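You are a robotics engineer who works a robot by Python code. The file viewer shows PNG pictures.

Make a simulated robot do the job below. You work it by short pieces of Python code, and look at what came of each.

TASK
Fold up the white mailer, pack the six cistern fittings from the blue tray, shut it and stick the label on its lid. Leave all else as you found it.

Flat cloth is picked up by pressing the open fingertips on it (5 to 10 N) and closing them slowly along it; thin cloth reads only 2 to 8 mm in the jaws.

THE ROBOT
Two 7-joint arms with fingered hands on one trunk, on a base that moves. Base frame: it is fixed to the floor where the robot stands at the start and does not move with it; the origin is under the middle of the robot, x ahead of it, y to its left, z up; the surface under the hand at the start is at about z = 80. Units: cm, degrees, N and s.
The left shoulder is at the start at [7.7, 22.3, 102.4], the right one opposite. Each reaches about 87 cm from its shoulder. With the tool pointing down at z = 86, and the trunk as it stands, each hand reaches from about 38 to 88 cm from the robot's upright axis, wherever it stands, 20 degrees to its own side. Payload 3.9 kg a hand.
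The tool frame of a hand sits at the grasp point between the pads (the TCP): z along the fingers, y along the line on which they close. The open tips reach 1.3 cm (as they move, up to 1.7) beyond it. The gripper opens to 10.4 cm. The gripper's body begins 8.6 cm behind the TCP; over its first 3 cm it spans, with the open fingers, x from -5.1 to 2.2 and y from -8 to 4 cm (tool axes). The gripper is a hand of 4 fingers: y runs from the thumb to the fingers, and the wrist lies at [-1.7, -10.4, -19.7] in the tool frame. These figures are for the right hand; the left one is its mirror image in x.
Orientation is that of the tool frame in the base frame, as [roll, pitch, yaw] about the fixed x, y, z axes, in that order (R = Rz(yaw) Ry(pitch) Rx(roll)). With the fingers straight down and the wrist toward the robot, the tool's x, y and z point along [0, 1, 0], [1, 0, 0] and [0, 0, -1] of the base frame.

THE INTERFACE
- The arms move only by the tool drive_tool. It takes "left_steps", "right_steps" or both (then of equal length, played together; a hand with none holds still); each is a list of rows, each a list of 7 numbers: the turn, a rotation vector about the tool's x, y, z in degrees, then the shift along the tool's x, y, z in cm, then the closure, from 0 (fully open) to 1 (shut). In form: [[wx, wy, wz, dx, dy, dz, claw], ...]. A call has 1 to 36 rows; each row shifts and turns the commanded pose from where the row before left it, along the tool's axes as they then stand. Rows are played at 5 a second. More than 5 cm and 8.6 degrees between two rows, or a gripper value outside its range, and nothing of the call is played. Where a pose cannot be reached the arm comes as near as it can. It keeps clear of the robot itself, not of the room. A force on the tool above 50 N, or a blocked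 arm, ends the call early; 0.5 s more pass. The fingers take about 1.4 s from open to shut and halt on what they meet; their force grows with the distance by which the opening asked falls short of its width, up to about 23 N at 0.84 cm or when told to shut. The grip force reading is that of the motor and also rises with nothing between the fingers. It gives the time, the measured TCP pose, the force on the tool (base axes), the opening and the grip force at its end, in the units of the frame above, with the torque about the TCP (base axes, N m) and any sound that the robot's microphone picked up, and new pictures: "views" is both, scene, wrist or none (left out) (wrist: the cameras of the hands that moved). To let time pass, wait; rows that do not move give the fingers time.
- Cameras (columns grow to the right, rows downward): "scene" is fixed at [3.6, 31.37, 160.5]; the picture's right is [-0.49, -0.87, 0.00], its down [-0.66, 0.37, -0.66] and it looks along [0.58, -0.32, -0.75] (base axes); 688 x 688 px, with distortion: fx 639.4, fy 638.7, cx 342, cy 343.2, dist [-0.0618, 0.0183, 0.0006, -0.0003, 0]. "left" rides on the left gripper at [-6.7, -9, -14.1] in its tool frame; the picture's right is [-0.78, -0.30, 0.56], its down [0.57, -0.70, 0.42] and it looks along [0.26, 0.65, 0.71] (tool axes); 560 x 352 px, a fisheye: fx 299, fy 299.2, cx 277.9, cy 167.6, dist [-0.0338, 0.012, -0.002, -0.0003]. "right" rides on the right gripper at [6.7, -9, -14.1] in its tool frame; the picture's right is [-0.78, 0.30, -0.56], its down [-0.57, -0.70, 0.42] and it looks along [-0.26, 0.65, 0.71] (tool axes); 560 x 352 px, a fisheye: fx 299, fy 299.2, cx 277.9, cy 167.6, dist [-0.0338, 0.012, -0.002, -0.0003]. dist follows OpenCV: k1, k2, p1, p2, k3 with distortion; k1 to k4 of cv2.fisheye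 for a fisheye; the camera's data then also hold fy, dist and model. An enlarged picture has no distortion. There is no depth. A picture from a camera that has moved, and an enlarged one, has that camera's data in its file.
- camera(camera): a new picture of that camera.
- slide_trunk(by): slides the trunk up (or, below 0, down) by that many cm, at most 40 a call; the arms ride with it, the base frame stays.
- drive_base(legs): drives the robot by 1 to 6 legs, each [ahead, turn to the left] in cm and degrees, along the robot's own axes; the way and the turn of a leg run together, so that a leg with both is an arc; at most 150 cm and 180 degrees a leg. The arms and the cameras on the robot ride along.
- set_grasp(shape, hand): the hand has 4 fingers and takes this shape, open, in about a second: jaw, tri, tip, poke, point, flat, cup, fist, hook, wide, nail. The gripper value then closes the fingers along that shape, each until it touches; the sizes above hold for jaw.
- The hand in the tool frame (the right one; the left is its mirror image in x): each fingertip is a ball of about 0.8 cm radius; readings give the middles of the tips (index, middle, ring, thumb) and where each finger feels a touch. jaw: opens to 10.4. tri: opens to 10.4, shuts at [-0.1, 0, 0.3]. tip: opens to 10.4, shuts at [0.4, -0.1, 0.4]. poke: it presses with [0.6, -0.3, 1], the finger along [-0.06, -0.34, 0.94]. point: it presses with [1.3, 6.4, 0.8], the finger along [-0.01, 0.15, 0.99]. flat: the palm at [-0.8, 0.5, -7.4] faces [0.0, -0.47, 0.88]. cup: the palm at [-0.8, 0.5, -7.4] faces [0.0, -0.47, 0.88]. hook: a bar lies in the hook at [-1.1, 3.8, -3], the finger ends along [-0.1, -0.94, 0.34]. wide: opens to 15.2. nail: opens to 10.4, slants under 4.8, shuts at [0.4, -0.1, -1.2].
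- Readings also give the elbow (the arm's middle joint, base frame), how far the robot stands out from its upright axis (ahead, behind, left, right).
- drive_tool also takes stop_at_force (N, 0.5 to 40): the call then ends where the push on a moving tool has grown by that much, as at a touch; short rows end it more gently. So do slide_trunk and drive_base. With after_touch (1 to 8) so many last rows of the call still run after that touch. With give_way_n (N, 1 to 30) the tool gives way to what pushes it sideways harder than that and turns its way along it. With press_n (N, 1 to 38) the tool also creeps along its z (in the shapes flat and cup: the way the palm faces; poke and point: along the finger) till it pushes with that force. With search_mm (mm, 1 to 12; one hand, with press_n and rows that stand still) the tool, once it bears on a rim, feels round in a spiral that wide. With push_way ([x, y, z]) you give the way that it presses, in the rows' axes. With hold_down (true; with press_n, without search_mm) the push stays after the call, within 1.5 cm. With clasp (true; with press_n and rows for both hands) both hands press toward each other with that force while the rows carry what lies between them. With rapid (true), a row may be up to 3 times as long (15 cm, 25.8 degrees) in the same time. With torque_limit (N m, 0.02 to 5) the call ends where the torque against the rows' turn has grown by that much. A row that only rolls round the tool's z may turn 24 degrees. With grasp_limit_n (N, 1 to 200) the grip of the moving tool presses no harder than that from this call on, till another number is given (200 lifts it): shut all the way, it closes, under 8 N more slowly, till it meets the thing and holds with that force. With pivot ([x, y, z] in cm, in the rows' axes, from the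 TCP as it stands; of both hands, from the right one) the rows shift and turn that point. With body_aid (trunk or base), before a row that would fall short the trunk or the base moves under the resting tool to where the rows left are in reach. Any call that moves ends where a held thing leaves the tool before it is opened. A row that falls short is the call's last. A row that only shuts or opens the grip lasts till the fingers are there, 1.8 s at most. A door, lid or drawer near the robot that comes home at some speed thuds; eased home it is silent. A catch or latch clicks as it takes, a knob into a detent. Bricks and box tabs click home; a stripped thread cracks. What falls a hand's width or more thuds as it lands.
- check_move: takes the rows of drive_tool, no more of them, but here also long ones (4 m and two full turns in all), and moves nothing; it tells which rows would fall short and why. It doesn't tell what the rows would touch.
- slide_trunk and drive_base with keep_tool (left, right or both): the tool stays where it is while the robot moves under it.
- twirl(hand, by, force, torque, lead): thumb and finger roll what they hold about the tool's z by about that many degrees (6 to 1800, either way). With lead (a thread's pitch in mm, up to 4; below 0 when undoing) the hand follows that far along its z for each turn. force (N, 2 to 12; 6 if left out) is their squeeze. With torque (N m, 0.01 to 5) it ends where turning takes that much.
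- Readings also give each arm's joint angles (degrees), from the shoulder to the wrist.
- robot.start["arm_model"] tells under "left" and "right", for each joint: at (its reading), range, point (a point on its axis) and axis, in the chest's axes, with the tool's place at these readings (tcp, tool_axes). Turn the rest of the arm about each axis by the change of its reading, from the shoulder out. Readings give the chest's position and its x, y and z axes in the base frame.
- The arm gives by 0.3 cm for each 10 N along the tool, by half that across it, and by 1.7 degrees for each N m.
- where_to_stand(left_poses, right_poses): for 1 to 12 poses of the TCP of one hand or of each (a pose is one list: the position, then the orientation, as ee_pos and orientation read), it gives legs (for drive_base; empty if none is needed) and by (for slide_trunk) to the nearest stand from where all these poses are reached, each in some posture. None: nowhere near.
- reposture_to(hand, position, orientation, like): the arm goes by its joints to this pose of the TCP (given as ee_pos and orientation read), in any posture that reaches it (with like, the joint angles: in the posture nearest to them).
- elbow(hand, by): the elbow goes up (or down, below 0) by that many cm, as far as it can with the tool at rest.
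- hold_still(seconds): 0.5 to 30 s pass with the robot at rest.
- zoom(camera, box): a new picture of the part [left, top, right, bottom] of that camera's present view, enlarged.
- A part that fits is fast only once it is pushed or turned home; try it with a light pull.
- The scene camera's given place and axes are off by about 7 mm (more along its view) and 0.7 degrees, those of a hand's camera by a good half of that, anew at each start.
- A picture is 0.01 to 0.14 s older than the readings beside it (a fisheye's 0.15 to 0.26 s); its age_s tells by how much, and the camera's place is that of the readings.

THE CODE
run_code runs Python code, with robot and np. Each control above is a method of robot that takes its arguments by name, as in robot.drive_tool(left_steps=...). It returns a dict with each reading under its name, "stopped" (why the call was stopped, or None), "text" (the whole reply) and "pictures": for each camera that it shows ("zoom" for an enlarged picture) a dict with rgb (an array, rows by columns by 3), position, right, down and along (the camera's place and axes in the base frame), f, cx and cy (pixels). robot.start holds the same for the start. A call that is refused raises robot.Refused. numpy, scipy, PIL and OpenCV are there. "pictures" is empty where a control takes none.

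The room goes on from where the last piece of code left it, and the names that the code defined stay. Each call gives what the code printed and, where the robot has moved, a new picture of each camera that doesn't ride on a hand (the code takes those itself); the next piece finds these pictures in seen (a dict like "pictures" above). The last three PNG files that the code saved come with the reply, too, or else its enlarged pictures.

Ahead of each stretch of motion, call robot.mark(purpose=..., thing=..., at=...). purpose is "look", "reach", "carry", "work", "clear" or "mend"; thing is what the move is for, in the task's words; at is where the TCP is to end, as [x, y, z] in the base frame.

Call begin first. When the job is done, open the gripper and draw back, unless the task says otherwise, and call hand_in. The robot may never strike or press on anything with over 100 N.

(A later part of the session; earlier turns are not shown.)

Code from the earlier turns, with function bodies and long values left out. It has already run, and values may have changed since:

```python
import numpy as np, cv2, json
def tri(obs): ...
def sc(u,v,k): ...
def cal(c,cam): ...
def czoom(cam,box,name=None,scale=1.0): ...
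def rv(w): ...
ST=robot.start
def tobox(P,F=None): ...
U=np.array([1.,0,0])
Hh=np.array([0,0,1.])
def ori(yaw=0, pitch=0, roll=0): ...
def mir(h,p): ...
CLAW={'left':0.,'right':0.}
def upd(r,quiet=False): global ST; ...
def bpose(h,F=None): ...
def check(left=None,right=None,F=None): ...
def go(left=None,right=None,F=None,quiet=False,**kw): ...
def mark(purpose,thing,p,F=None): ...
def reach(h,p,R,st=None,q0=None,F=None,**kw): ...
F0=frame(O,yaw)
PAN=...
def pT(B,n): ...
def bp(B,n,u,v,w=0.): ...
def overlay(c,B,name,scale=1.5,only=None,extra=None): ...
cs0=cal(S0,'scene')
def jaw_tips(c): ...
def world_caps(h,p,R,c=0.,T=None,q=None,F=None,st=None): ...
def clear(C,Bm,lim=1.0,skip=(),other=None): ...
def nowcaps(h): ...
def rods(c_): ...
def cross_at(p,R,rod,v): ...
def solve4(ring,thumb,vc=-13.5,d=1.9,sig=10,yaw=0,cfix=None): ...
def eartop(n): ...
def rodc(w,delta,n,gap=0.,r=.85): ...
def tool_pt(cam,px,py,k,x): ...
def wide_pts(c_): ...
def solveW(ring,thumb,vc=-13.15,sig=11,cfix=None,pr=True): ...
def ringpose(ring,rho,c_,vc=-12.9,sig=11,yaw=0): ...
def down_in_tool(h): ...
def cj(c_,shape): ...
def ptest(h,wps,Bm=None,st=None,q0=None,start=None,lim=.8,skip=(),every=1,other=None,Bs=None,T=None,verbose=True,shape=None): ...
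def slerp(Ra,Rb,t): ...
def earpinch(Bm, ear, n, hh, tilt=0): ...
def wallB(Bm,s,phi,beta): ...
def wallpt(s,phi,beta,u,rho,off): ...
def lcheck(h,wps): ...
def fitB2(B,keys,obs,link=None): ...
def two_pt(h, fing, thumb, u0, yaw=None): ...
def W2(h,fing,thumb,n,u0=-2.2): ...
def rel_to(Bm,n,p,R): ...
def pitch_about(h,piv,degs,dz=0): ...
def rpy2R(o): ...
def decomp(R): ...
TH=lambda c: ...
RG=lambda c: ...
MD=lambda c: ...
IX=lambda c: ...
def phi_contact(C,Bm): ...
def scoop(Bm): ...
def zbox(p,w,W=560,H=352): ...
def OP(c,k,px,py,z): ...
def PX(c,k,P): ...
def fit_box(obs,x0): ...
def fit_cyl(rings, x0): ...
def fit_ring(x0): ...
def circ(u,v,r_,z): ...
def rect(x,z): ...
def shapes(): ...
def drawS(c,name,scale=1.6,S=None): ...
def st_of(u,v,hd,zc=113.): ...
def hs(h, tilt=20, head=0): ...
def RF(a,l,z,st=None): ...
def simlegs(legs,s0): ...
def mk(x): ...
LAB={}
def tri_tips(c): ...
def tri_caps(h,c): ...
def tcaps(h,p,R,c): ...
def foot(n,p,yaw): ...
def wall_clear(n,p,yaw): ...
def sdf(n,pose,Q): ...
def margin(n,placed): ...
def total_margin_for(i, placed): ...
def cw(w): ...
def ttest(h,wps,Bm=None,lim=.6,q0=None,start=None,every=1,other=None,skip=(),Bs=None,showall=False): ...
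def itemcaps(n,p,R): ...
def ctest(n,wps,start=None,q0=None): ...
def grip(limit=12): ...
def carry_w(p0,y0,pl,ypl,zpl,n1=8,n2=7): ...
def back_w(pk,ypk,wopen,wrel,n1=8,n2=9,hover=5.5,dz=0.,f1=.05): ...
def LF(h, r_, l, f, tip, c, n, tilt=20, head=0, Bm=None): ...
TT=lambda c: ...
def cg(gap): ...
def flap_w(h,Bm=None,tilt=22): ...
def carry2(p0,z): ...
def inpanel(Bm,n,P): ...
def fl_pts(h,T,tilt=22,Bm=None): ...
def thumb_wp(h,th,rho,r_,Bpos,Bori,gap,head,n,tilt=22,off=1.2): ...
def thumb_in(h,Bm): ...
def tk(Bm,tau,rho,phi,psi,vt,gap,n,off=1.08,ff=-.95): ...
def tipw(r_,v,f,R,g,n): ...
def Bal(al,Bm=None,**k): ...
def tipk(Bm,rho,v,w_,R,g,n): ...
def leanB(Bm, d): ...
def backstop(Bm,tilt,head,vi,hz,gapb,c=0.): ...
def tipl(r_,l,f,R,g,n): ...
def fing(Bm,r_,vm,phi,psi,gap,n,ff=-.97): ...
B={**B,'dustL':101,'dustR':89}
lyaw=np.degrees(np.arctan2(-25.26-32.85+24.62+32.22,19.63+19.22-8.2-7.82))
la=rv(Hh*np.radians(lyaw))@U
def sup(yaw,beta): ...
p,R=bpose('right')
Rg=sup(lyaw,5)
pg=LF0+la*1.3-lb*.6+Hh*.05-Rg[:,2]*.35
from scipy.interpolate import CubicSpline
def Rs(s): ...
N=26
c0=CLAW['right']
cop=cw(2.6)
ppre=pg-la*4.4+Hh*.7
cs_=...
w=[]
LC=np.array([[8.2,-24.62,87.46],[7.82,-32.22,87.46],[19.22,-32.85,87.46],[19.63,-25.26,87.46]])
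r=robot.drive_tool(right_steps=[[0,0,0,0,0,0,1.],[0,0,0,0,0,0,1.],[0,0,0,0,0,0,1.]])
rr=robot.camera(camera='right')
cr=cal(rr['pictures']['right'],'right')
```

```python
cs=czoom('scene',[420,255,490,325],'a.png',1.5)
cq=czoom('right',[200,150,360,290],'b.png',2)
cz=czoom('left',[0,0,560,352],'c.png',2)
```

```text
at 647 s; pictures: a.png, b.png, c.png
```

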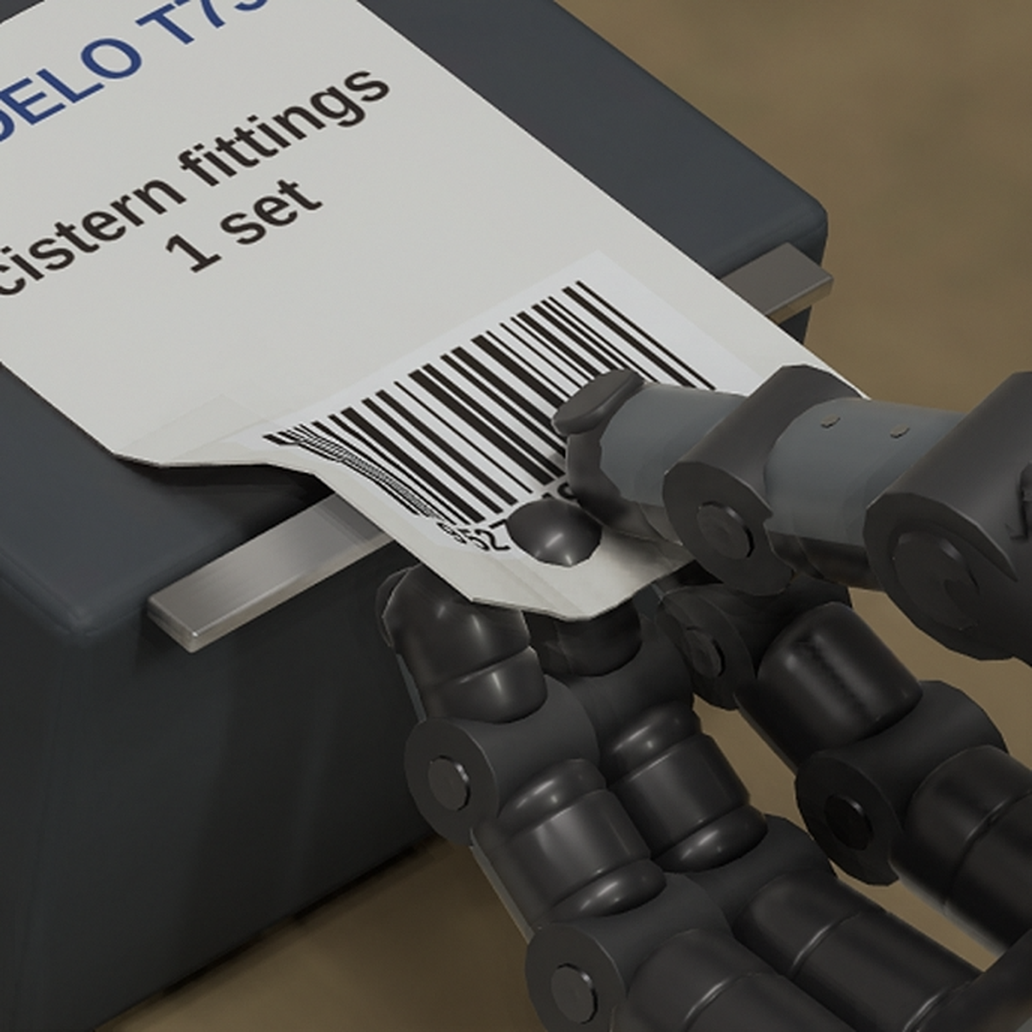

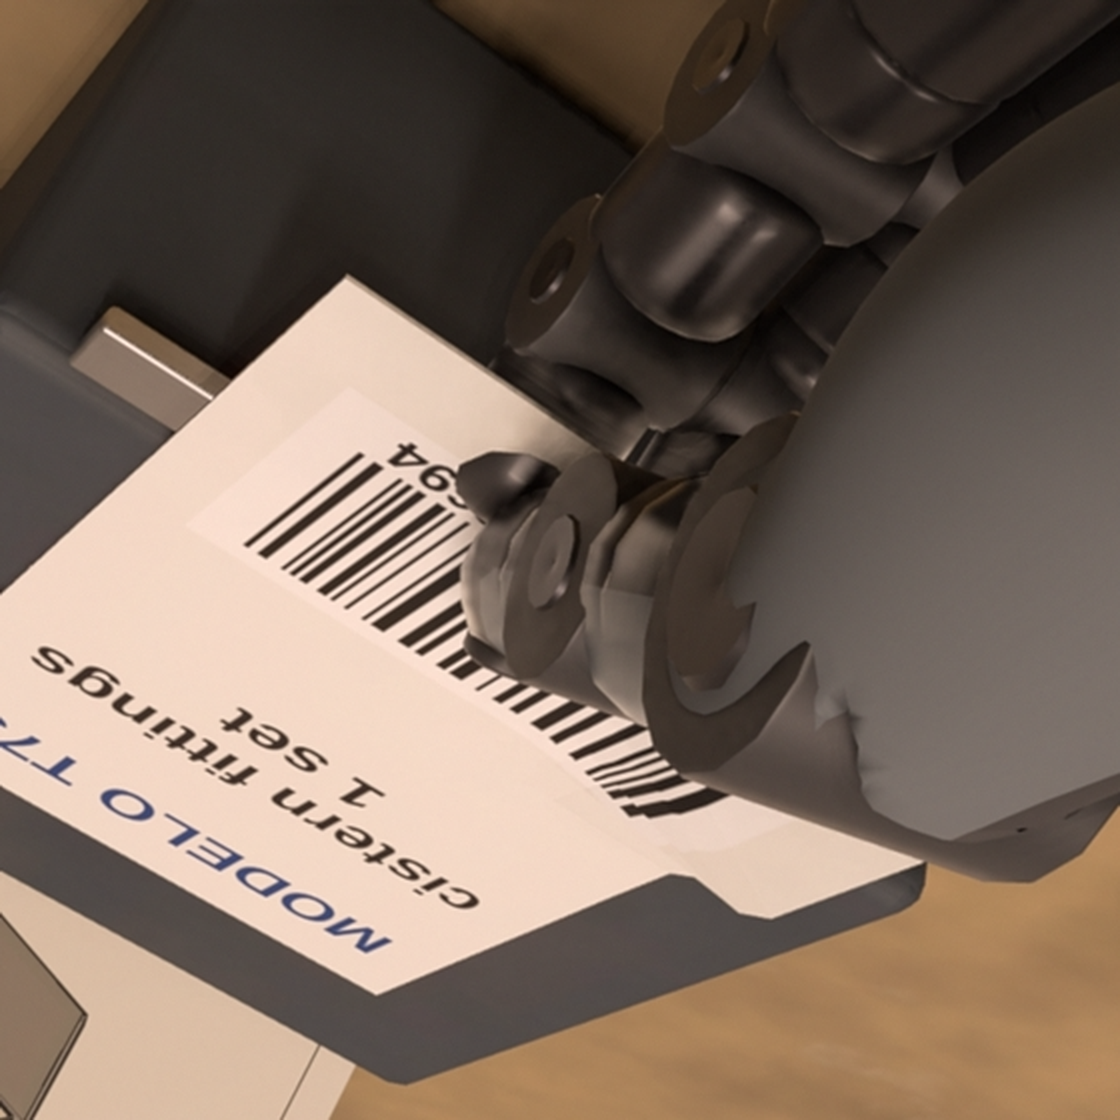

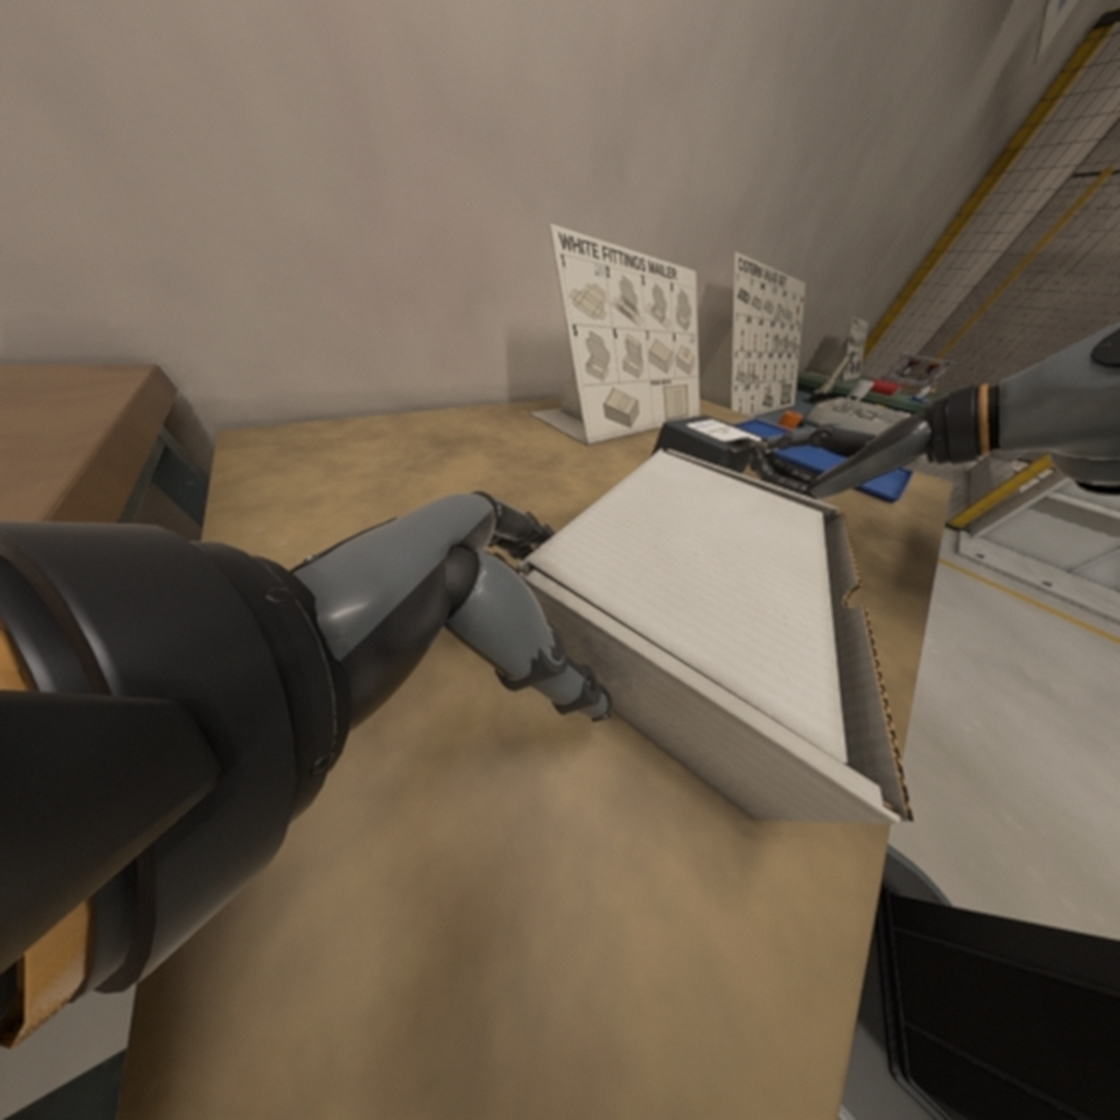

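```python
p,R=bpose('right')
w=[(p+Hh*1.6+la*.15,sup(lyaw,10),1,2),(p+Hh*4+la*.8,sup(lyaw,20),1,3)]
mark('carry','label',w[-1][0])
r=go(right=w,stop_at_force=5)
cs=czoom('scene',[390,210,540,360],'a.png',1.5)
cq=czoom('right',[120,130,360,340],'b.png',2)
cz=czoom('left',[310,180,430,270],'c.png',2)
```

```text
t 649.3 stopped: None
  left jaw tcp [ 5.52  9.94 84.44] F [ 0.7 -1.1 -0.1] w 9.42 gf 0.1 q [  79   62 -116   72    8   47  122]
  right jaw tcp [  9.68 -29.06  91.58] F [ 0.2 -0.2 -0.1] w 0.0 gf 23.3 q [ 100   78 -117  136   47  -64  -70]
  * right_touch [[0.74, 0.15, 0.2], [-1.08, 0.03, 0.28], None, [0.01, -0.02, 0.21]]
  * right joints allow a turn about the tool's z of [310.0, -120.0]
at 651 s; pictures: scene, a.png, b.png, c.png
```

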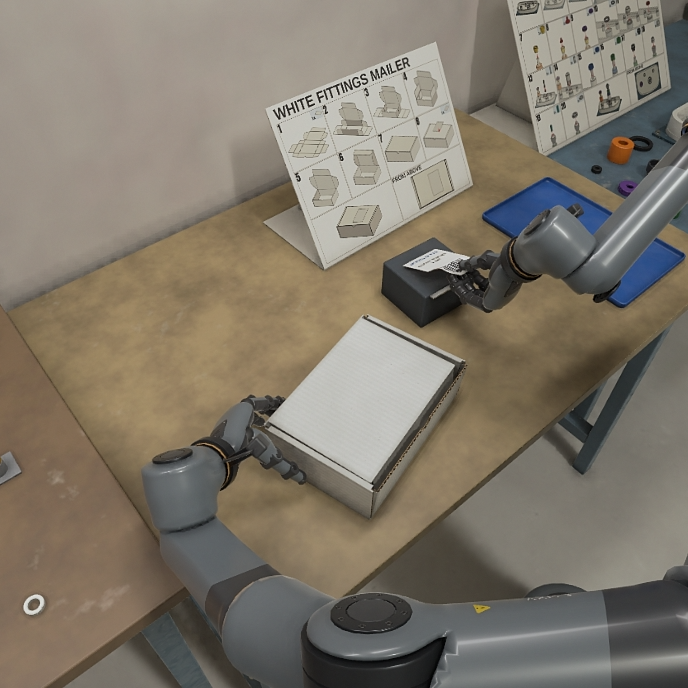

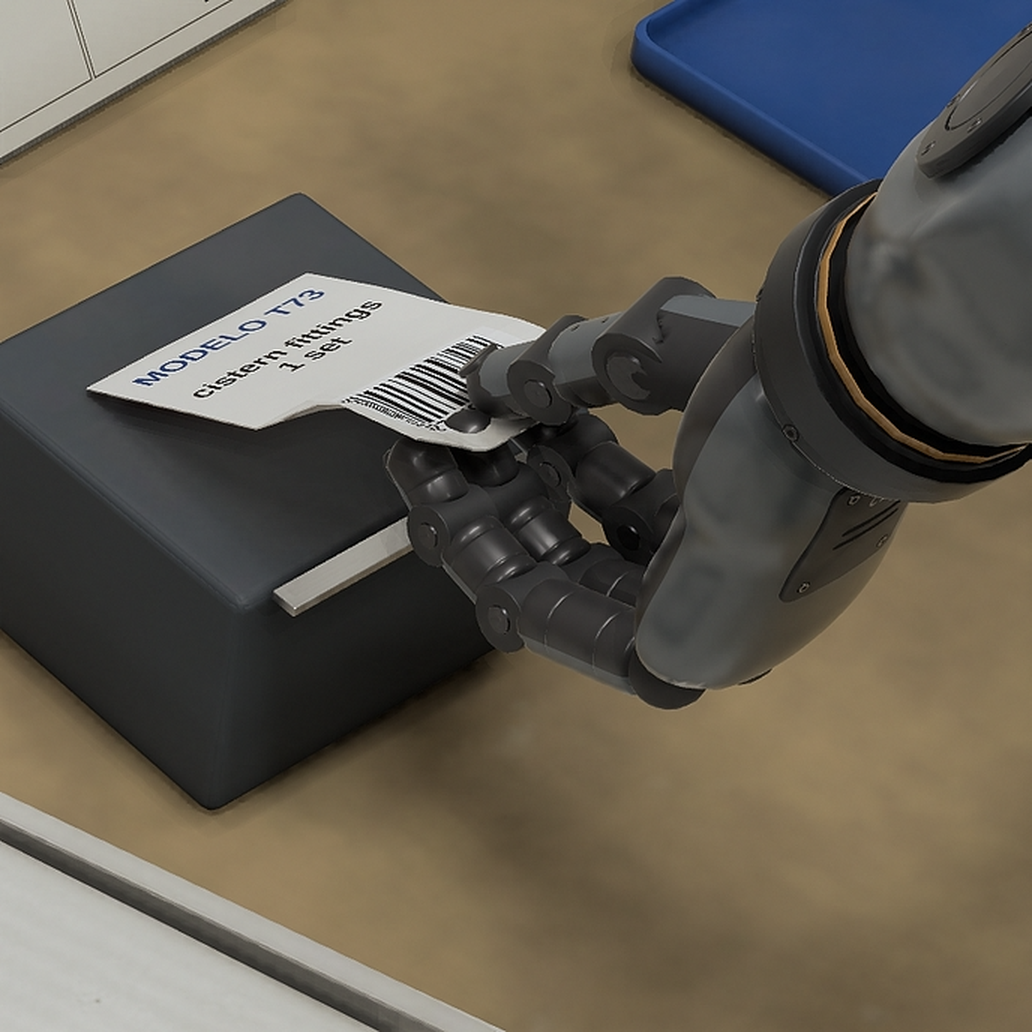

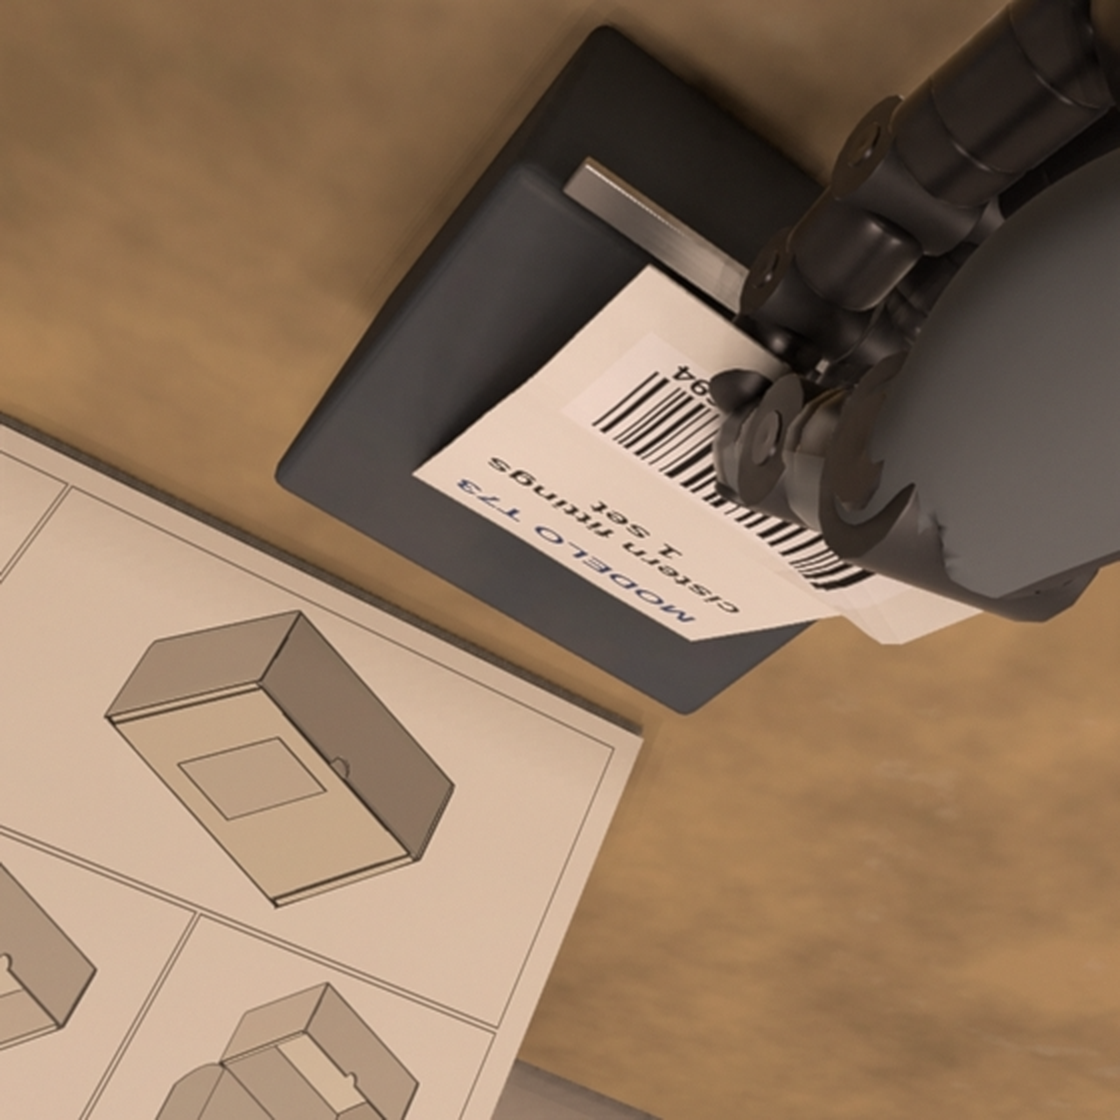

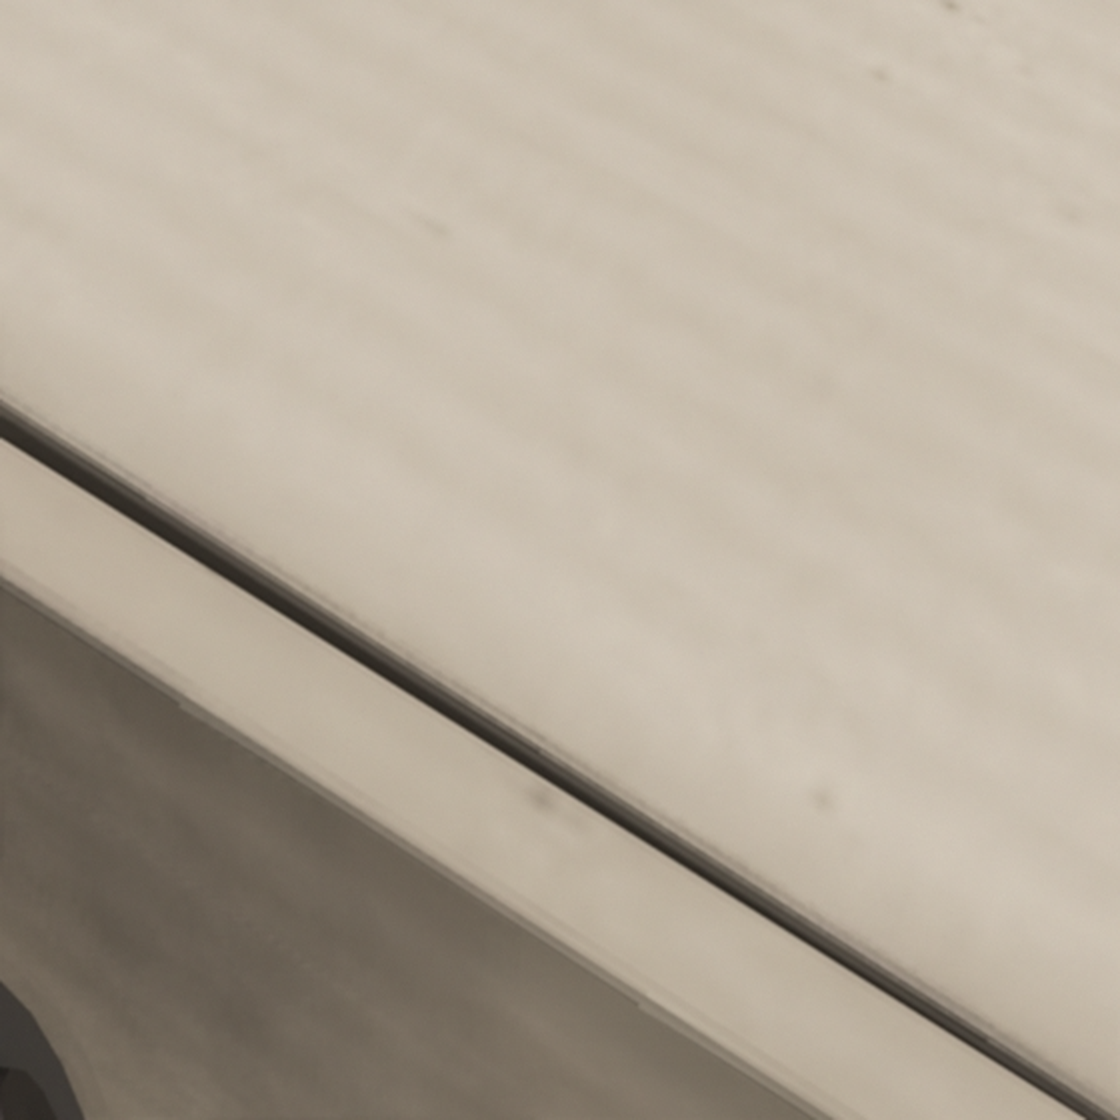

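```python
def T2(*o):
    P,e=tri([(c,*sc(x,y,k)) for c,k,x,y in o]); return tobox(P,F0),np.round(e,2)
p,R=bpose('right')
for n,a,b in [('BL',(87,389),(692,641)),('BR',(306,274),(413,473)),('kinkL',(256,429),(838,616)),('wing',(315,406),(886,643))]:
    P,e=T2((cs,1.5,*a),(cq,2,*b)); print(n,np.round(P,2),e,np.round(R.T@(P-p),2))
Rb,tb=pT(B,'base')
obs=[(cs0:=czoom('scene',[230,200,550,520],None,1.5),1.5,'lid',32.7,11.72,455,908),(cs0,1.5,'lid',32.7,-11.72,720,531),(cs0,1.5,'front',-16.28,12.5,474,937),(cs0,1.5,'front',-16.28,-12.5,760,531),(cs0,1.5,'sideL',-8.55,12.8,451,1025),(cs0,1.5,'back',16.2,12.5,114,721),(cs0,1.5,'back',16.2,-12.5,427,371)]
B=fitB2(B,['u','v','yaw','back','lid','front'],obs); print(180-B['back']-B['lid'])
TG=np.array([bp(B,'lid',24.62+du,-1.97+dv,-.16) for du,dv in [(5.7,3.8),(5.7,-3.8),(-5.7,-3.8),(-5.7,3.8)]]); print(np.round(TG,2))
overlay(cs0,B,'a.png',1.5,only=['lid','front','back','sideL','sideR'],extra=TG)
```

```text
BL [ 19.52 -25.1   87.61] [0.09 0.09] [-4.49  0.42 10.4 ]
BR [ 19.3  -32.69  87.43] [0.07 0.07] [ 3.11  0.56 10.63]
kinkL [ 13.89 -24.99  90.27] [0.1 0.1] [-4.29 -0.15  4.19]
wing [ 12.31 -25.13  91.94] [0.05 0.05] [-4.06 -1.18  2.15]
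{'u': 2.56, 'v': -2.44, 'yaw': 16.49, 'back': 86.46, 'lid': 94.61, 'front': 84.34} res [1.8 0.5 1.3 0.9 0.2 1.4 1.3]
-1.0684100594307893
[[-2.96 -2.16 87.79]
 [-0.81 -9.45 87.79]
 [10.12 -6.21 88.  ]
 [ 7.97  1.07 88.  ]]
at 653 s; pictures: a.png
```

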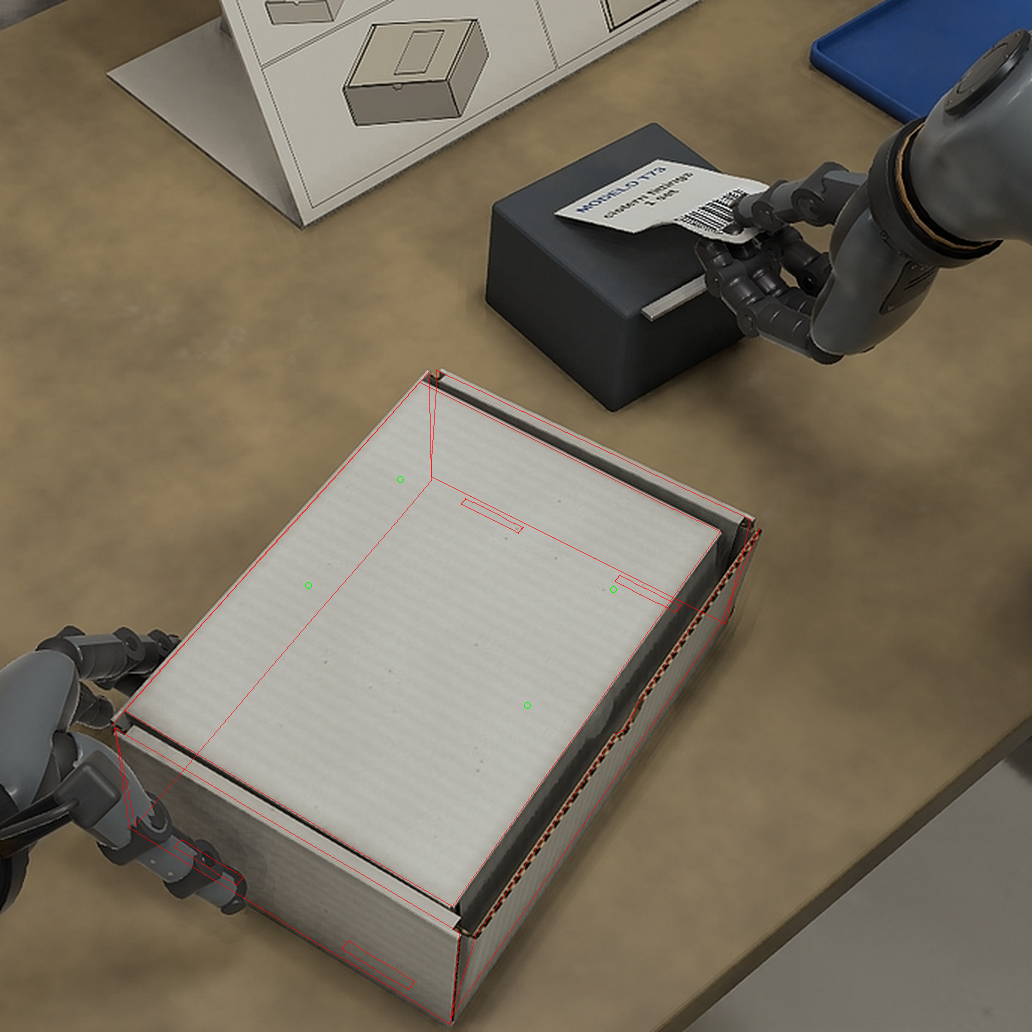

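```python
Rb,tb=pT(B,'base'); bu,bv=Rb[:,0],Rb[:,1]
far=(TG[2]+TG[3])/2; fe=np.array([-.69,.49,10.5])
Rlay=sup(B['yaw']-.8,20); play=far-Rlay@fe; print(np.round(play,2))
p,R=bpose('right')
wr=[(p+Hh*3-la*.3,sup(lyaw,18),1,2),(np.array([5.5,-19,96.3]),sup(6,17),1,4),(play+Hh*3.4-bv*3,sup(B['yaw']-2.5,19),1,3),(play+Hh*2.5,Rlay,1,2)]
qr,P=ttest('right',wr,lim=2,showall=True,every=2,skip=('label',))
qr2,ep,er=reach('right',play-Hh*.6,Rlay,None,qr,F0,qref=qr,wq=.002); Cr=world_caps('right',play-Hh*.6,Rlay,1,None,qr2); print(clear(Cr,B,1.5))
def lidpt(du,dv): return bp(B,'lid',24.62-du,-1.97+dv,-.17)
def dab(du,yaw,pitch,roll,c,h=0,dv=0):
    R=ori(B['yaw']+yaw,pitch,roll); T=np.array([mir('left',t) for t in jaw_tips(c)])@R.T
    p=lidpt(du,dv)-T[1]; p[2]=lidpt(du,dv)[2]+.82+h-T[:,2].min(); return p,R,T[:,2]-T[:,2].min()
ql=np.array(ST['left_joint angles'],float)
for yaw,pitch in [(0,-30),(-20,-30),(-20,-15),(-35,-20)]:
    pp,RR,dz=dab(4.2,yaw,pitch,0,.85); 
    for seed in [ql,np.array([90,40,-80,100,70,-80,90.])]:
        q=seed
        for _ in range(4): q,ep,er=reach('left',pp,RR,None,q,F0,qref=q,wq=0.002)
        print(yaw,pitch,np.round(dz,2),np.round(q).astype(int),round(ep,1),round(er,1),clear(world_caps('left',pp,RR,.85,None,q),B,4,skip=list(PAN)+['table'],other=Cr))
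```

```text
[-0.11 -5.86 92.06]
0 [  9.5 -29.1  93.3] [ 85  81 -99 138  47 -71 -75]  | 
2 [  8.9 -28.   95.2] [ 70  79 -80 139  47 -79 -80]  | 
4 [  6.7 -22.2  96.2] [ 68  69 -75 139  46 -86 -81]  | 
6 [  3.9 -15.5  96.2] [ 80  60 -83 137  48 -86 -76]  | 
8 [ 0.7 -8.7 95.5] [ 92  49 -92 133  54 -81 -70]  | 
10 [-0.1 -5.9 94.6] [ 97  44 -95 129  57 -78 -68]  | 
rows 11 end q [ 97  44 -95 129  57 -78 -68] max dq 11
mid1/front:0.7 ring1/front:0.7 mid2/front:0.8 idx1/front:0.8 ring2/front:0.8 idx2/front:0.9 mid1/lid:1.2 mid2/lid:1.2 mid2/tuck:1.2 mid1/tuck:1.2 idx2/lid:1.3 idx1/lid:1.3 ring2/lid:1.4 idx2/tuck:1.4 ring2/tuck:1.4 idx1/tuck:1.4 ring1/lid:1.4 ring1/tuck:1.5
0 -30 [0.04 0.   0.35 1.7 ] [ 117   35 -146   77   -2   40  171] 1.4 23.3 thT/OTHER:2.5 th2/OTHER:2.5 th1/OTHER:3.9
0 -30 [0.04 0.   0.35 1.7 ] [ 92  41 -88  89  92 -75  69] 0.0 0.0 thT/OTHER:2.5 th2/OTHER:2.5 th1/OTHER:3.9
-20 -30 [0.04 0.   0.35 1.7 ] [ 120   28 -146   70  -12   48  171] 0.7 9.7 thT/OTHER:2.2 th2/OTHER:2.3 th1/OTHER:3.7
-20 -30 [0.04 0.   0.35 1.7 ] [ 91  41 -86  89  93 -74  48] 0.0 0.0 thT/OTHER:2.2 th2/OTHER:2.3 th1/OTHER:3.7
-20 -15 [0.05 0.   0.39 0.94] [ 124   37 -146   88  -15   25  171] 0.7 10.3 th2/OTHER:1.3 thT/OTHER:1.5 th1/OTHER:1.9
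-20 -15 [0.05 0.   0.39 0.94] [ 83  50 -83 105  71 -67  60] 0.0 0.0 th2/OTHER:1.3 thT/OTHER:1.5 th1/OTHER:1.9 wrist/OTHER:2.3 fore/OTHER:2.3
-35 -20 [0.05 0.   0.38 1.21] [ 126   32 -146   83  -21   33  171] 0.0 0.0 th2/OTHER:1.9 thT/OTHER:2.1 th1/OTHER:2.7
-35 -20 [0.05 0.   0.38 1.21] [ 84  48 -81 100  82 -67  39] 0.0 0.0 th2/OTHER:1.9 thT/OTHER:2.1 th1/OTHER:2.7
at 653 s; pictures: none, as the robot has not moved
```

```python
def pin(tilt,head,du,dv,h=0,c=.93):
    R=Rb@hs('left',tilt,head); T=np.array([mir('left',t) for t in jaw_tips(c)])@R.T; i=T[:,2].argmin()
    return lidpt(du,dv)+Hh*(.82+h)-T[i],R,T[:,2]-T[:,2].min()
for tilt,head in [(48,-34),(60,-34),(60,-50),(72,-50)]:
    pp,RR,dz=pin(tilt,head,4.2,0); q=ql
    for _ in range(2): q,ep,er=reach('left',pp,RR,None,q,F0,qref=q,wq=0.02)
    print(tilt,head,np.round(dz,2),np.round(q).astype(int),round(ep,1),round(er,1),clear(world_caps('left',pp,RR,.93,None,q),B,4,skip=[k for k in PAN if k!='lid']+['table'],other=Cr))
def rdab(du,beta,c,h=0,roll=0,dv=0):
    R=rv(bu*np.radians(roll))@sup(B['yaw'],beta); T=jaw_tips(c)@R.T
    p=lidpt(du,dv)-T[1]; p[2]=lidpt(du,dv)[2]+.82+h-T[:,2].min(); return p,R,T[:,2]-T[:,2].min()
for beta in [50,60]:
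    q=qr2
    for du in [3.8,0,-3.8]:
        for roll in [-4,4]:
            pp,RR,dz=rdab(du,beta,.7,0,roll)
            for _ in range(2): q,ep,er=reach('right',pp,RR,None,q,F0,qref=q,wq=0.01)
            print(beta,du,roll,np.round(dz,2),np.round(q).astype(int),round(ep,1),round(er,1),clear(world_caps('right',pp,RR,.7,None,q),B,1.2))
```

```text
48 -34 [2.26 0.98 0.   1.82] [  92   61 -116   94    6   24  135] 0.0 0.0 ringT/lid:0.1 midT/lid:1.1 ring2/lid:1.3 thT/OTHER:1.8 th2/OTHER:1.8 thT/lid:1.9 idxT/lid:2.4 mid2/lid:2.4 ring1/lid:3.0 th1/OTHER:3.3 th2/lid:3.4 idxT/OTHER:3.7 idx2/lid:3.8
60 -34 [1.58 0.61 0.   1.27] [ 103   59 -125   98    2   15  138] 0.0 0.0 ringT/lid:0.1 midT/lid:0.7 th2/OTHER:1.3 thT/lid:1.4 thT/OTHER:1.5 ring2/lid:1.6 idxT/lid:1.7 th1/OTHER:2.3 mid2/lid:2.3 th2/lid:3.1 idx2/lid:3.4 ring1/lid:3.6 idxT/OTHER:3.7
60 -50 [1.58 0.61 0.   1.27] [  97   56 -120   87   -4   34  132] 0.0 0.0 ringT/lid:0.1 midT/lid:0.7 thT/lid:1.4 ring2/lid:1.6 idxT/lid:1.7 thT/OTHER:1.8 th2/OTHER:1.8 mid2/lid:2.3 idxT/OTHER:2.9 th2/lid:3.1 th1/OTHER:3.4 idx2/lid:3.4 ring1/lid:3.6 idx2/OTHER:3.8
72 -50 [0.83 0.21 0.   0.66] [ 106   55 -127   93   -9   23  134] 0.0 0.0 ringT/lid:0.1 midT/lid:0.3 thT/lid:0.8 idxT/lid:1.0 th2/OTHER:1.3 thT/OTHER:1.5 ring2/lid:1.8 mid2/lid:2.1 th1/OTHER:2.2 th2/lid:2.7 idx2/lid:2.8 idxT/OTHER:2.9 idx2/OTHER:3.5 cam/OTHER:4.0
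50 3.8 -4 [0.18 0.   0.16 3.23] [  90   30  -81   87   90  -85 -108] 0.0 0.0 midT/lid:0.1 ringT/lid:0.3 idxT/lid:0.3 mid2/lid:1.0
50 3.8 4 [0.   0.1  0.55 3.18] [  87   35  -79   91   91  -79 -109] 0.0 0.0 idxT/lid:0.1 midT/lid:0.2 ringT/lid:0.6 idx2/lid:1.1 mid2/lid:1.2
50 0 -4 [0.18 0.   0.16 3.23] [  91   34  -83   97   91  -83 -102] 0.0 0.0 midT/lid:0.1 ringT/lid:0.3 idxT/lid:0.3 mid2/lid:1.0
50 0 4 [0.   0.1  0.55 3.18] [  89   40  -81  101   92  -77 -103] 0.0 0.0 idxT/lid:0.1 midT/lid:0.2 ringT/lid:0.6 idx2/lid:1.1 mid2/lid:1.2
50 -3.8 -4 [0.18 0.   0.16 3.23] [ 93  37 -85 106  92 -82 -96] 0.0 0.0 midT/lid:0.1 ringT/lid:0.3 idxT/lid:0.3 mid2/lid:1.0
50 -3.8 4 [0.   0.1  0.55 3.18] [ 90  43 -83 110  92 -75 -97] 0.0 0.0 idxT/lid:0.1 midT/lid:0.2 ringT/lid:0.6 idx2/lid:1.1 mid2/lid:1.2
60 3.8 -4 [0.18 0.   0.2  2.57] [  89   24  -77   73   97  -93 -116] 0.0 0.0 midT/lid:0.1 idxT/lid:0.3 ringT/lid:0.3
60 3.8 4 [0.   0.09 0.58 2.51] [  87   30  -75   78   99  -87 -118] 0.0 0.0 idxT/lid:0.1 midT/lid:0.2 ringT/lid:0.7
60 0 -4 [0.18 0.   0.2  2.57] [  91   30  -80   86  100  -89 -109] 0.0 0.0 midT/lid:0.1 idxT/lid:0.3 ringT/lid:0.3
60 0 4 [0.   0.09 0.58 2.51] [  89   35  -78   90  102  -83 -111] 0.0 0.0 idxT/lid:0.1 midT/lid:0.2 ringT/lid:0.7
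60 -3.8 -4 [0.18 0.   0.2  2.57] [  93   34  -83   96  102  -86 -103] 0.0 0.0 midT/lid:0.1 idxT/lid:0.3 ringT/lid:0.3
60 -3.8 4 [0.   0.09 0.58 2.51] [  90   40  -81  100  103  -80 -106] 0.0 0.0 idxT/lid:0.1 midT/lid:0.2 ringT/lid:0.7
at 653 s; pictures: none, as the robot has not moved
```

```python
ppin,Rpin,_=pin(54,-44,4.2,0)
pl,Rl_=bpose('left')
wl=[(pl+Hh*3+bv*.8+bu*.3,Rl_,0,2),(pl+Hh*8.2+bv*.3,slerp(Rl_,Rpin,.4),.3,3),(ppin+Hh*4.2+bv*8.5,Rpin,.8,3)]
wr=[(p+Hh*2.6-la*.2,sup(lyaw,18),1,2),(np.array([8,-24.5,96.6]),sup(1,15),1,3),(np.array([5,-18,97.]),sup(7,15),1,3)]
q,P=ttest('left',wl,lim=1.5,showall=True,every=2)
check(left=wl,right=wr)
mark('carry','label',play)
r=go(left=wl,right=wr)
cs=czoom('scene',[330,200,520,390],'a.png',1.5)
cq=czoom('right',[120,130,360,340],'b.png',2)
```

```text
0 [ 5.6 10.5 85.9] [  74   64 -106   71   -3   48  129]  | idx2/lid:0.9 idx2/back:0.9 idxT/back:1.0 idxT/lid:1.0 thT/ebL:1.2 thT/sideL:1.3
1 [ 5.6 10.8 87.4] [  74   66 -102   71   -7   50  132]  | idxT/lid:1.0 idxT/back:1.0
2 [ 5.6 10.7 89.3] [  75   67 -101   72   -8   50  134]  | 
4 [ 5.4 10.2 92.6] [  80   69 -102   74  -12   52  137]  | 
6 [ 3.7  5.5 94.4] [  86   71 -105   84  -15   47  140]  | 
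rows 8 end q [  89   71 -107   88  -15   44  141] max dq 6
left 8 rows; max step 3.29 max turn 2.27
right 8 rows; max step 2.87 max turn 2.39
every row is in reach
left fingertips at the last pose, as now bent (base frame): [[54.5, 4.1, 95.3], [55.2, 5.8, 93.9], [55.8, 7.9, 92.8], [43.5, 8.7, 94.8]]
right fingertips at the last pose, as now bent (base frame): [[55.5, -14.5, 96.5], [55.0, -12.8, 96.5], [54.2, -11.1, 96.8], [55.5, -13.8, 97.5]]
t 658.0 stopped: None
  left jaw tcp [ 3.06  3.63 94.71] F [-0.3 -0.1  0.4] w 2.13 gf 0.0 q [  96   70 -118   89   -5   43  134]
  right jaw tcp [  5.   -17.92  96.87] F [ 0.1  0.3 -0.1] w 0.0 gf 23.1 q [ 107   65 -111  140   50  -70  -64]
  * right_touch [[0.75, 0.06, 0.22], [-1.08, -0.02, 0.17], None, [0.02, 0.02, 0.16]]
  * left joints allow a turn about the tool's z of [90.0, -30.0]
  * right joints allow a turn about the tool's z of [300.0, -140.0]
at 658 s; pictures: scene, a.png, b.png
```

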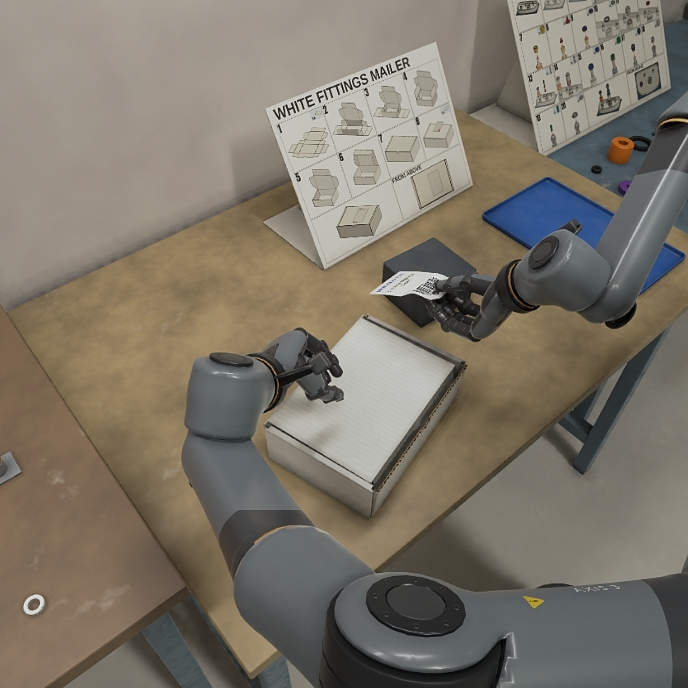

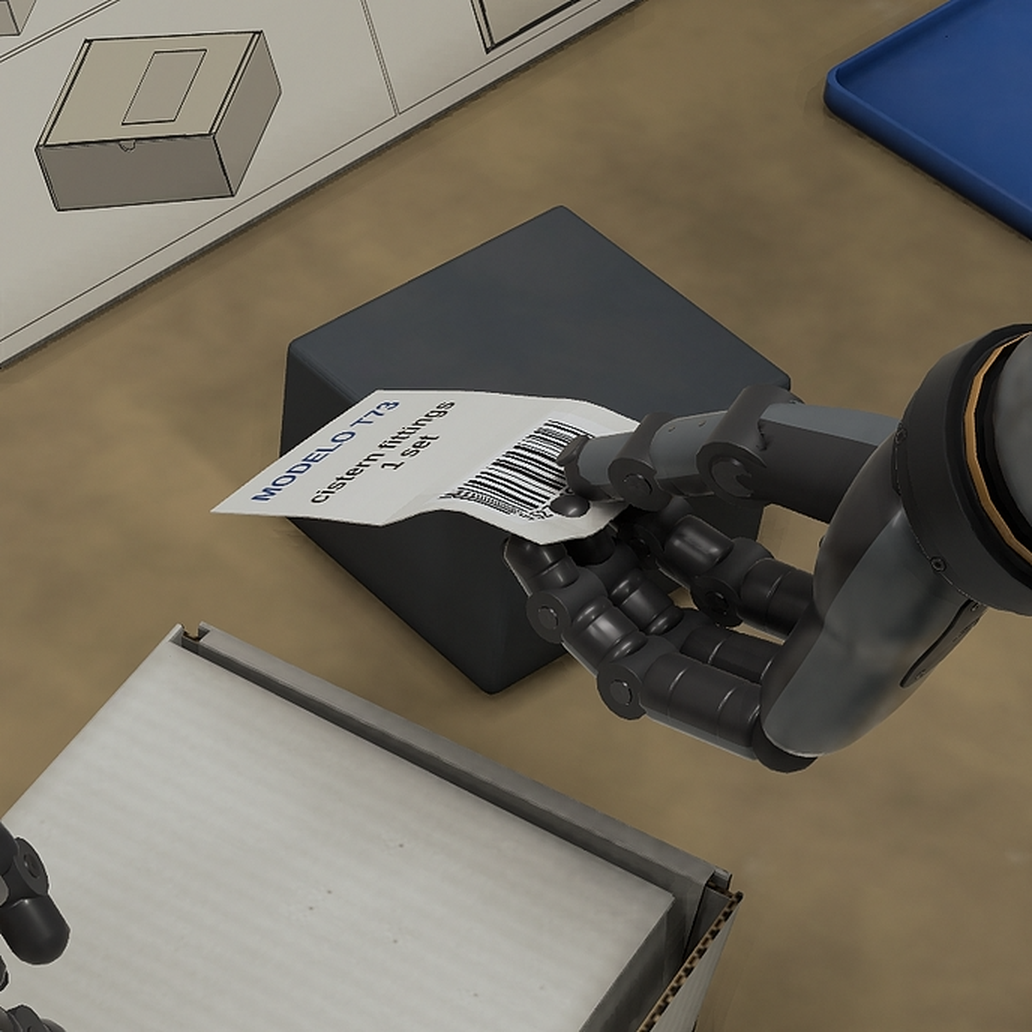

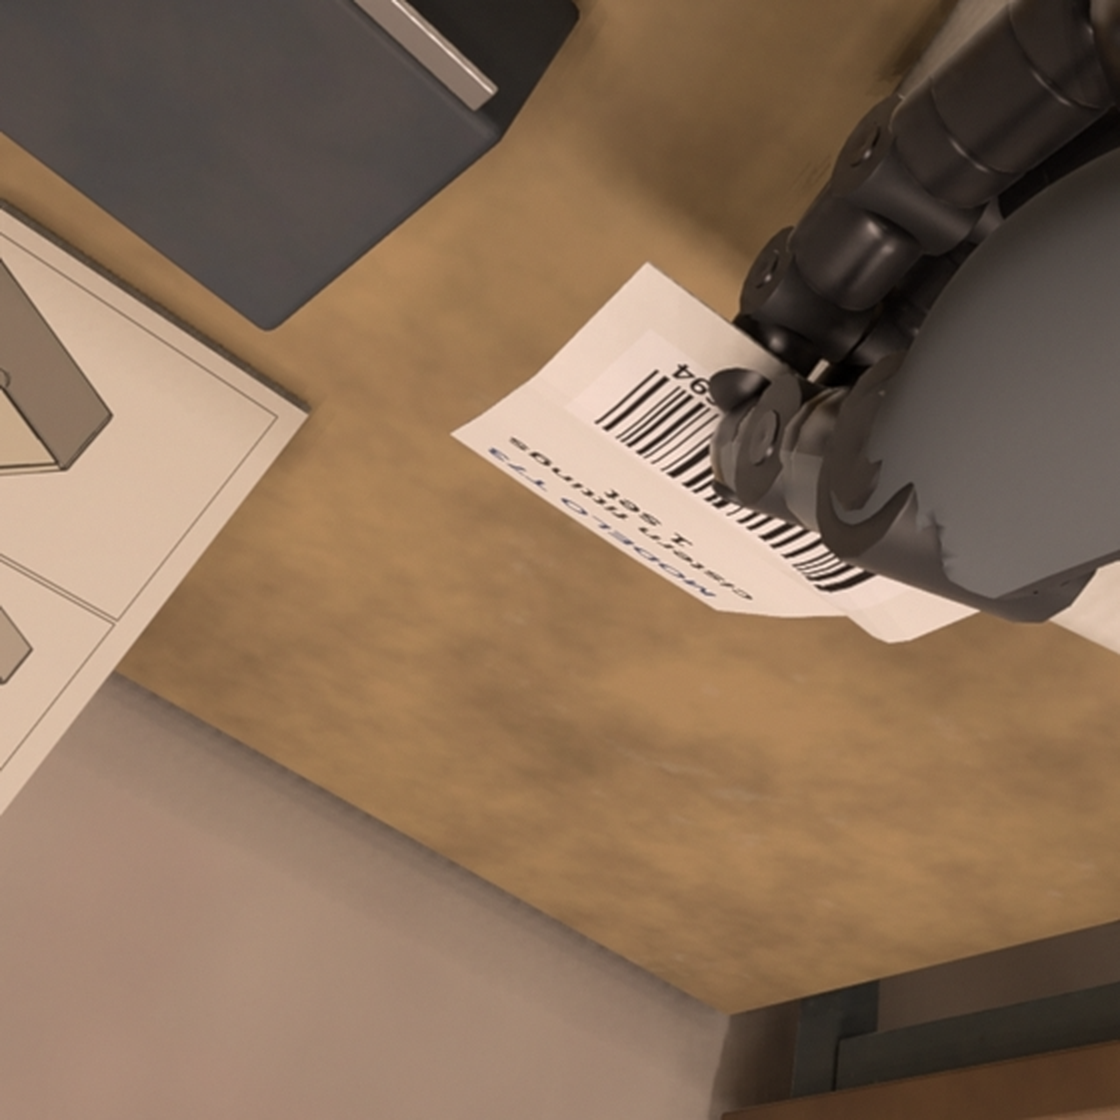

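```python
p,R=bpose('right'); X=[]
for n,a,b in [('BL',(211,512),(718,610)),('BR',(379,391),(451,433))]:
    P,e=T2((cs,1.5,*a),(cq,2,*b)); X.append(R.T@(P-p)); print(n,np.round(P,2),e,np.round(X[-1],2))
fe=(X[0]+X[1])/2; d=R@(X[0]-X[1]); print('edge yaw',np.degrees(np.arctan2(-d[0],d[1])),'tool yaw',np.degrees(np.arctan2(R[1,2],R[0,2])),np.round(fe,2))
```

```text
BL [ 13.74 -12.01  93.24] [0.05 0.05] [-4.8   1.13 10.01]
BR [ 14.85 -19.55  92.69] [0.06 0.06] [ 2.83  1.58 10.32]
edge yaw 8.321187630519299 tool yaw 6.980788054385697 [-0.99  1.36 10.17]
at 658 s; pictures: none, as the robot has not moved
```

```python
Rlay=rv(bu*np.radians(-3))@sup(B['yaw']-1.4,18)
d=Rlay@(X[0]-X[1]); print('edge yaw',np.degrees(np.arctan2(-d[0],d[1])),'dz',d[2])
o=Rlay@fe; play=far-bu*9.35-bv*(o@bv)+Hh*3.8; print(np.round(o@bu,2),np.round(o[2],2),np.round(play,2))
wr=[(play+Hh*4-bv*4+bu*.6,slerp(R,Rlay,.7),1,3),(play+Hh*2.4-bv*.5,Rlay,1,2),(play+Hh*1.1,Rlay,1,2),(play,Rlay,1,3)]
q,P=ttest('right',wr,lim=1.5,other=nowcaps('left'))
check(right=wr)
```

```text
edge yaw 16.265181681692404 dz 0.12368258471966267
9.27 -4.47 [ 0.23 -5.73 91.8 ]
7 [ 0.2 -5.7 92.4] [  98   39 -100  127   53  -78  -65]  | ring1/front:1.4
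8 [ 0.2 -5.7 92. ] [  97   39 -100  126   52  -78  -65]  | ring1/front:1.1 ring2/front:1.2 mid1/front:1.2 mid2/front:1.3 mid1/lid:1.3 mid1/tuck:1.4 idx1/front:1.4 ring1/lid:1.4 mid2/lid:1.4 ring1/tuck:1.4 mid2/tuck:1.5 idx2/front:1.5
9 [ 0.2 -5.7 91.8] [  97   39 -100  126   52  -78  -65]  | ring1/front:0.9 ring2/front:1.0 mid1/front:1.0 mid2/front:1.1 mid1/lid:1.1 mid1/tuck:1.1 idx1/front:1.2 ring1/lid:1.2 mid2/lid:1.2 ring1/tuck:1.2 mid2/tuck:1.2 idx2/front:1.3 ring2/lid:1.3 ring2/tuck:1.3 idx1/lid:1.4 idx1/tuck:1.4
rows 10 end q [  97   39 -100  126   52  -78  -65] max dq 7
right 10 rows; max step 3.63 max turn 2.55
every row is in reach
right fingertips at the last pose, as now bent (base frame): [[48.7, -3.4, 91.4], [48.0, -1.8, 91.3], [47.0, -0.1, 91.6], [48.6, -2.6, 92.4]]
at 658 s; pictures: scene
```

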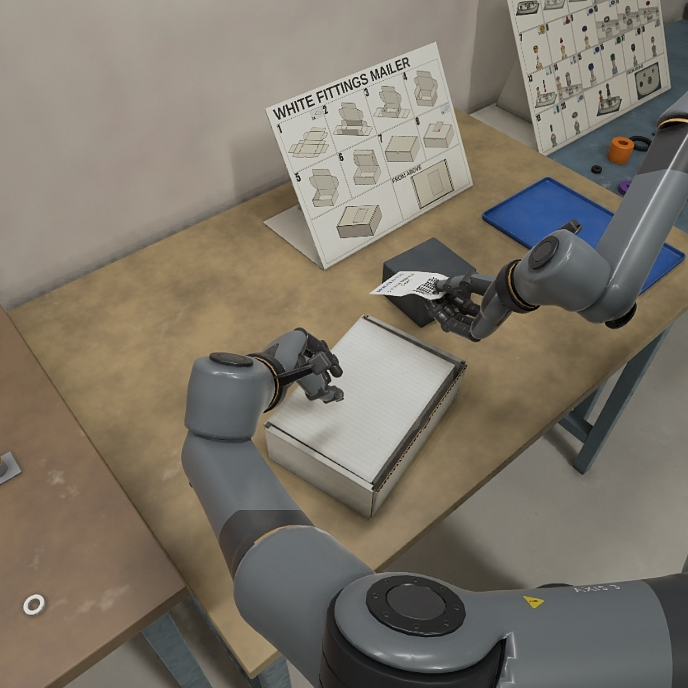

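```python
mark('carry','label',play)
r=go(right=wr[:2]+[(play+Hh*1.4,Rlay,1,2)])
cs=czoom('scene',[290,300,470,480],'a.png',1.5)
cq=czoom('right',[120,130,360,340],'b.png',2)
overlay(cs,B,'a.png',1.5,only=['lid'],extra=TG); overlay(cq,B,'b.png',2,only=['lid'],extra=TG)
```

```text
t 659.9 stopped: None
  left jaw tcp [ 3.07  3.64 94.71] F [-0.1 -0.1 -0.8] w 2.14 gf 0.1 q [  96   70 -118   89   -5   43  134]
  right jaw tcp [ 0.38 -5.99 93.3 ] F [ 0.   0.8 -0.2] w 0.0 gf 23.3 q [ 107   39 -106  128   58  -73  -62]
  * right_touch [[0.73, 0.11, 0.21], [-1.1, 0.03, 0.23], None, [-0.03, -0.01, 0.24]]
  * right joints allow a turn about the tool's z of [250.0, -80.0]
at 660 s; pictures: scene, a.png, b.png
```

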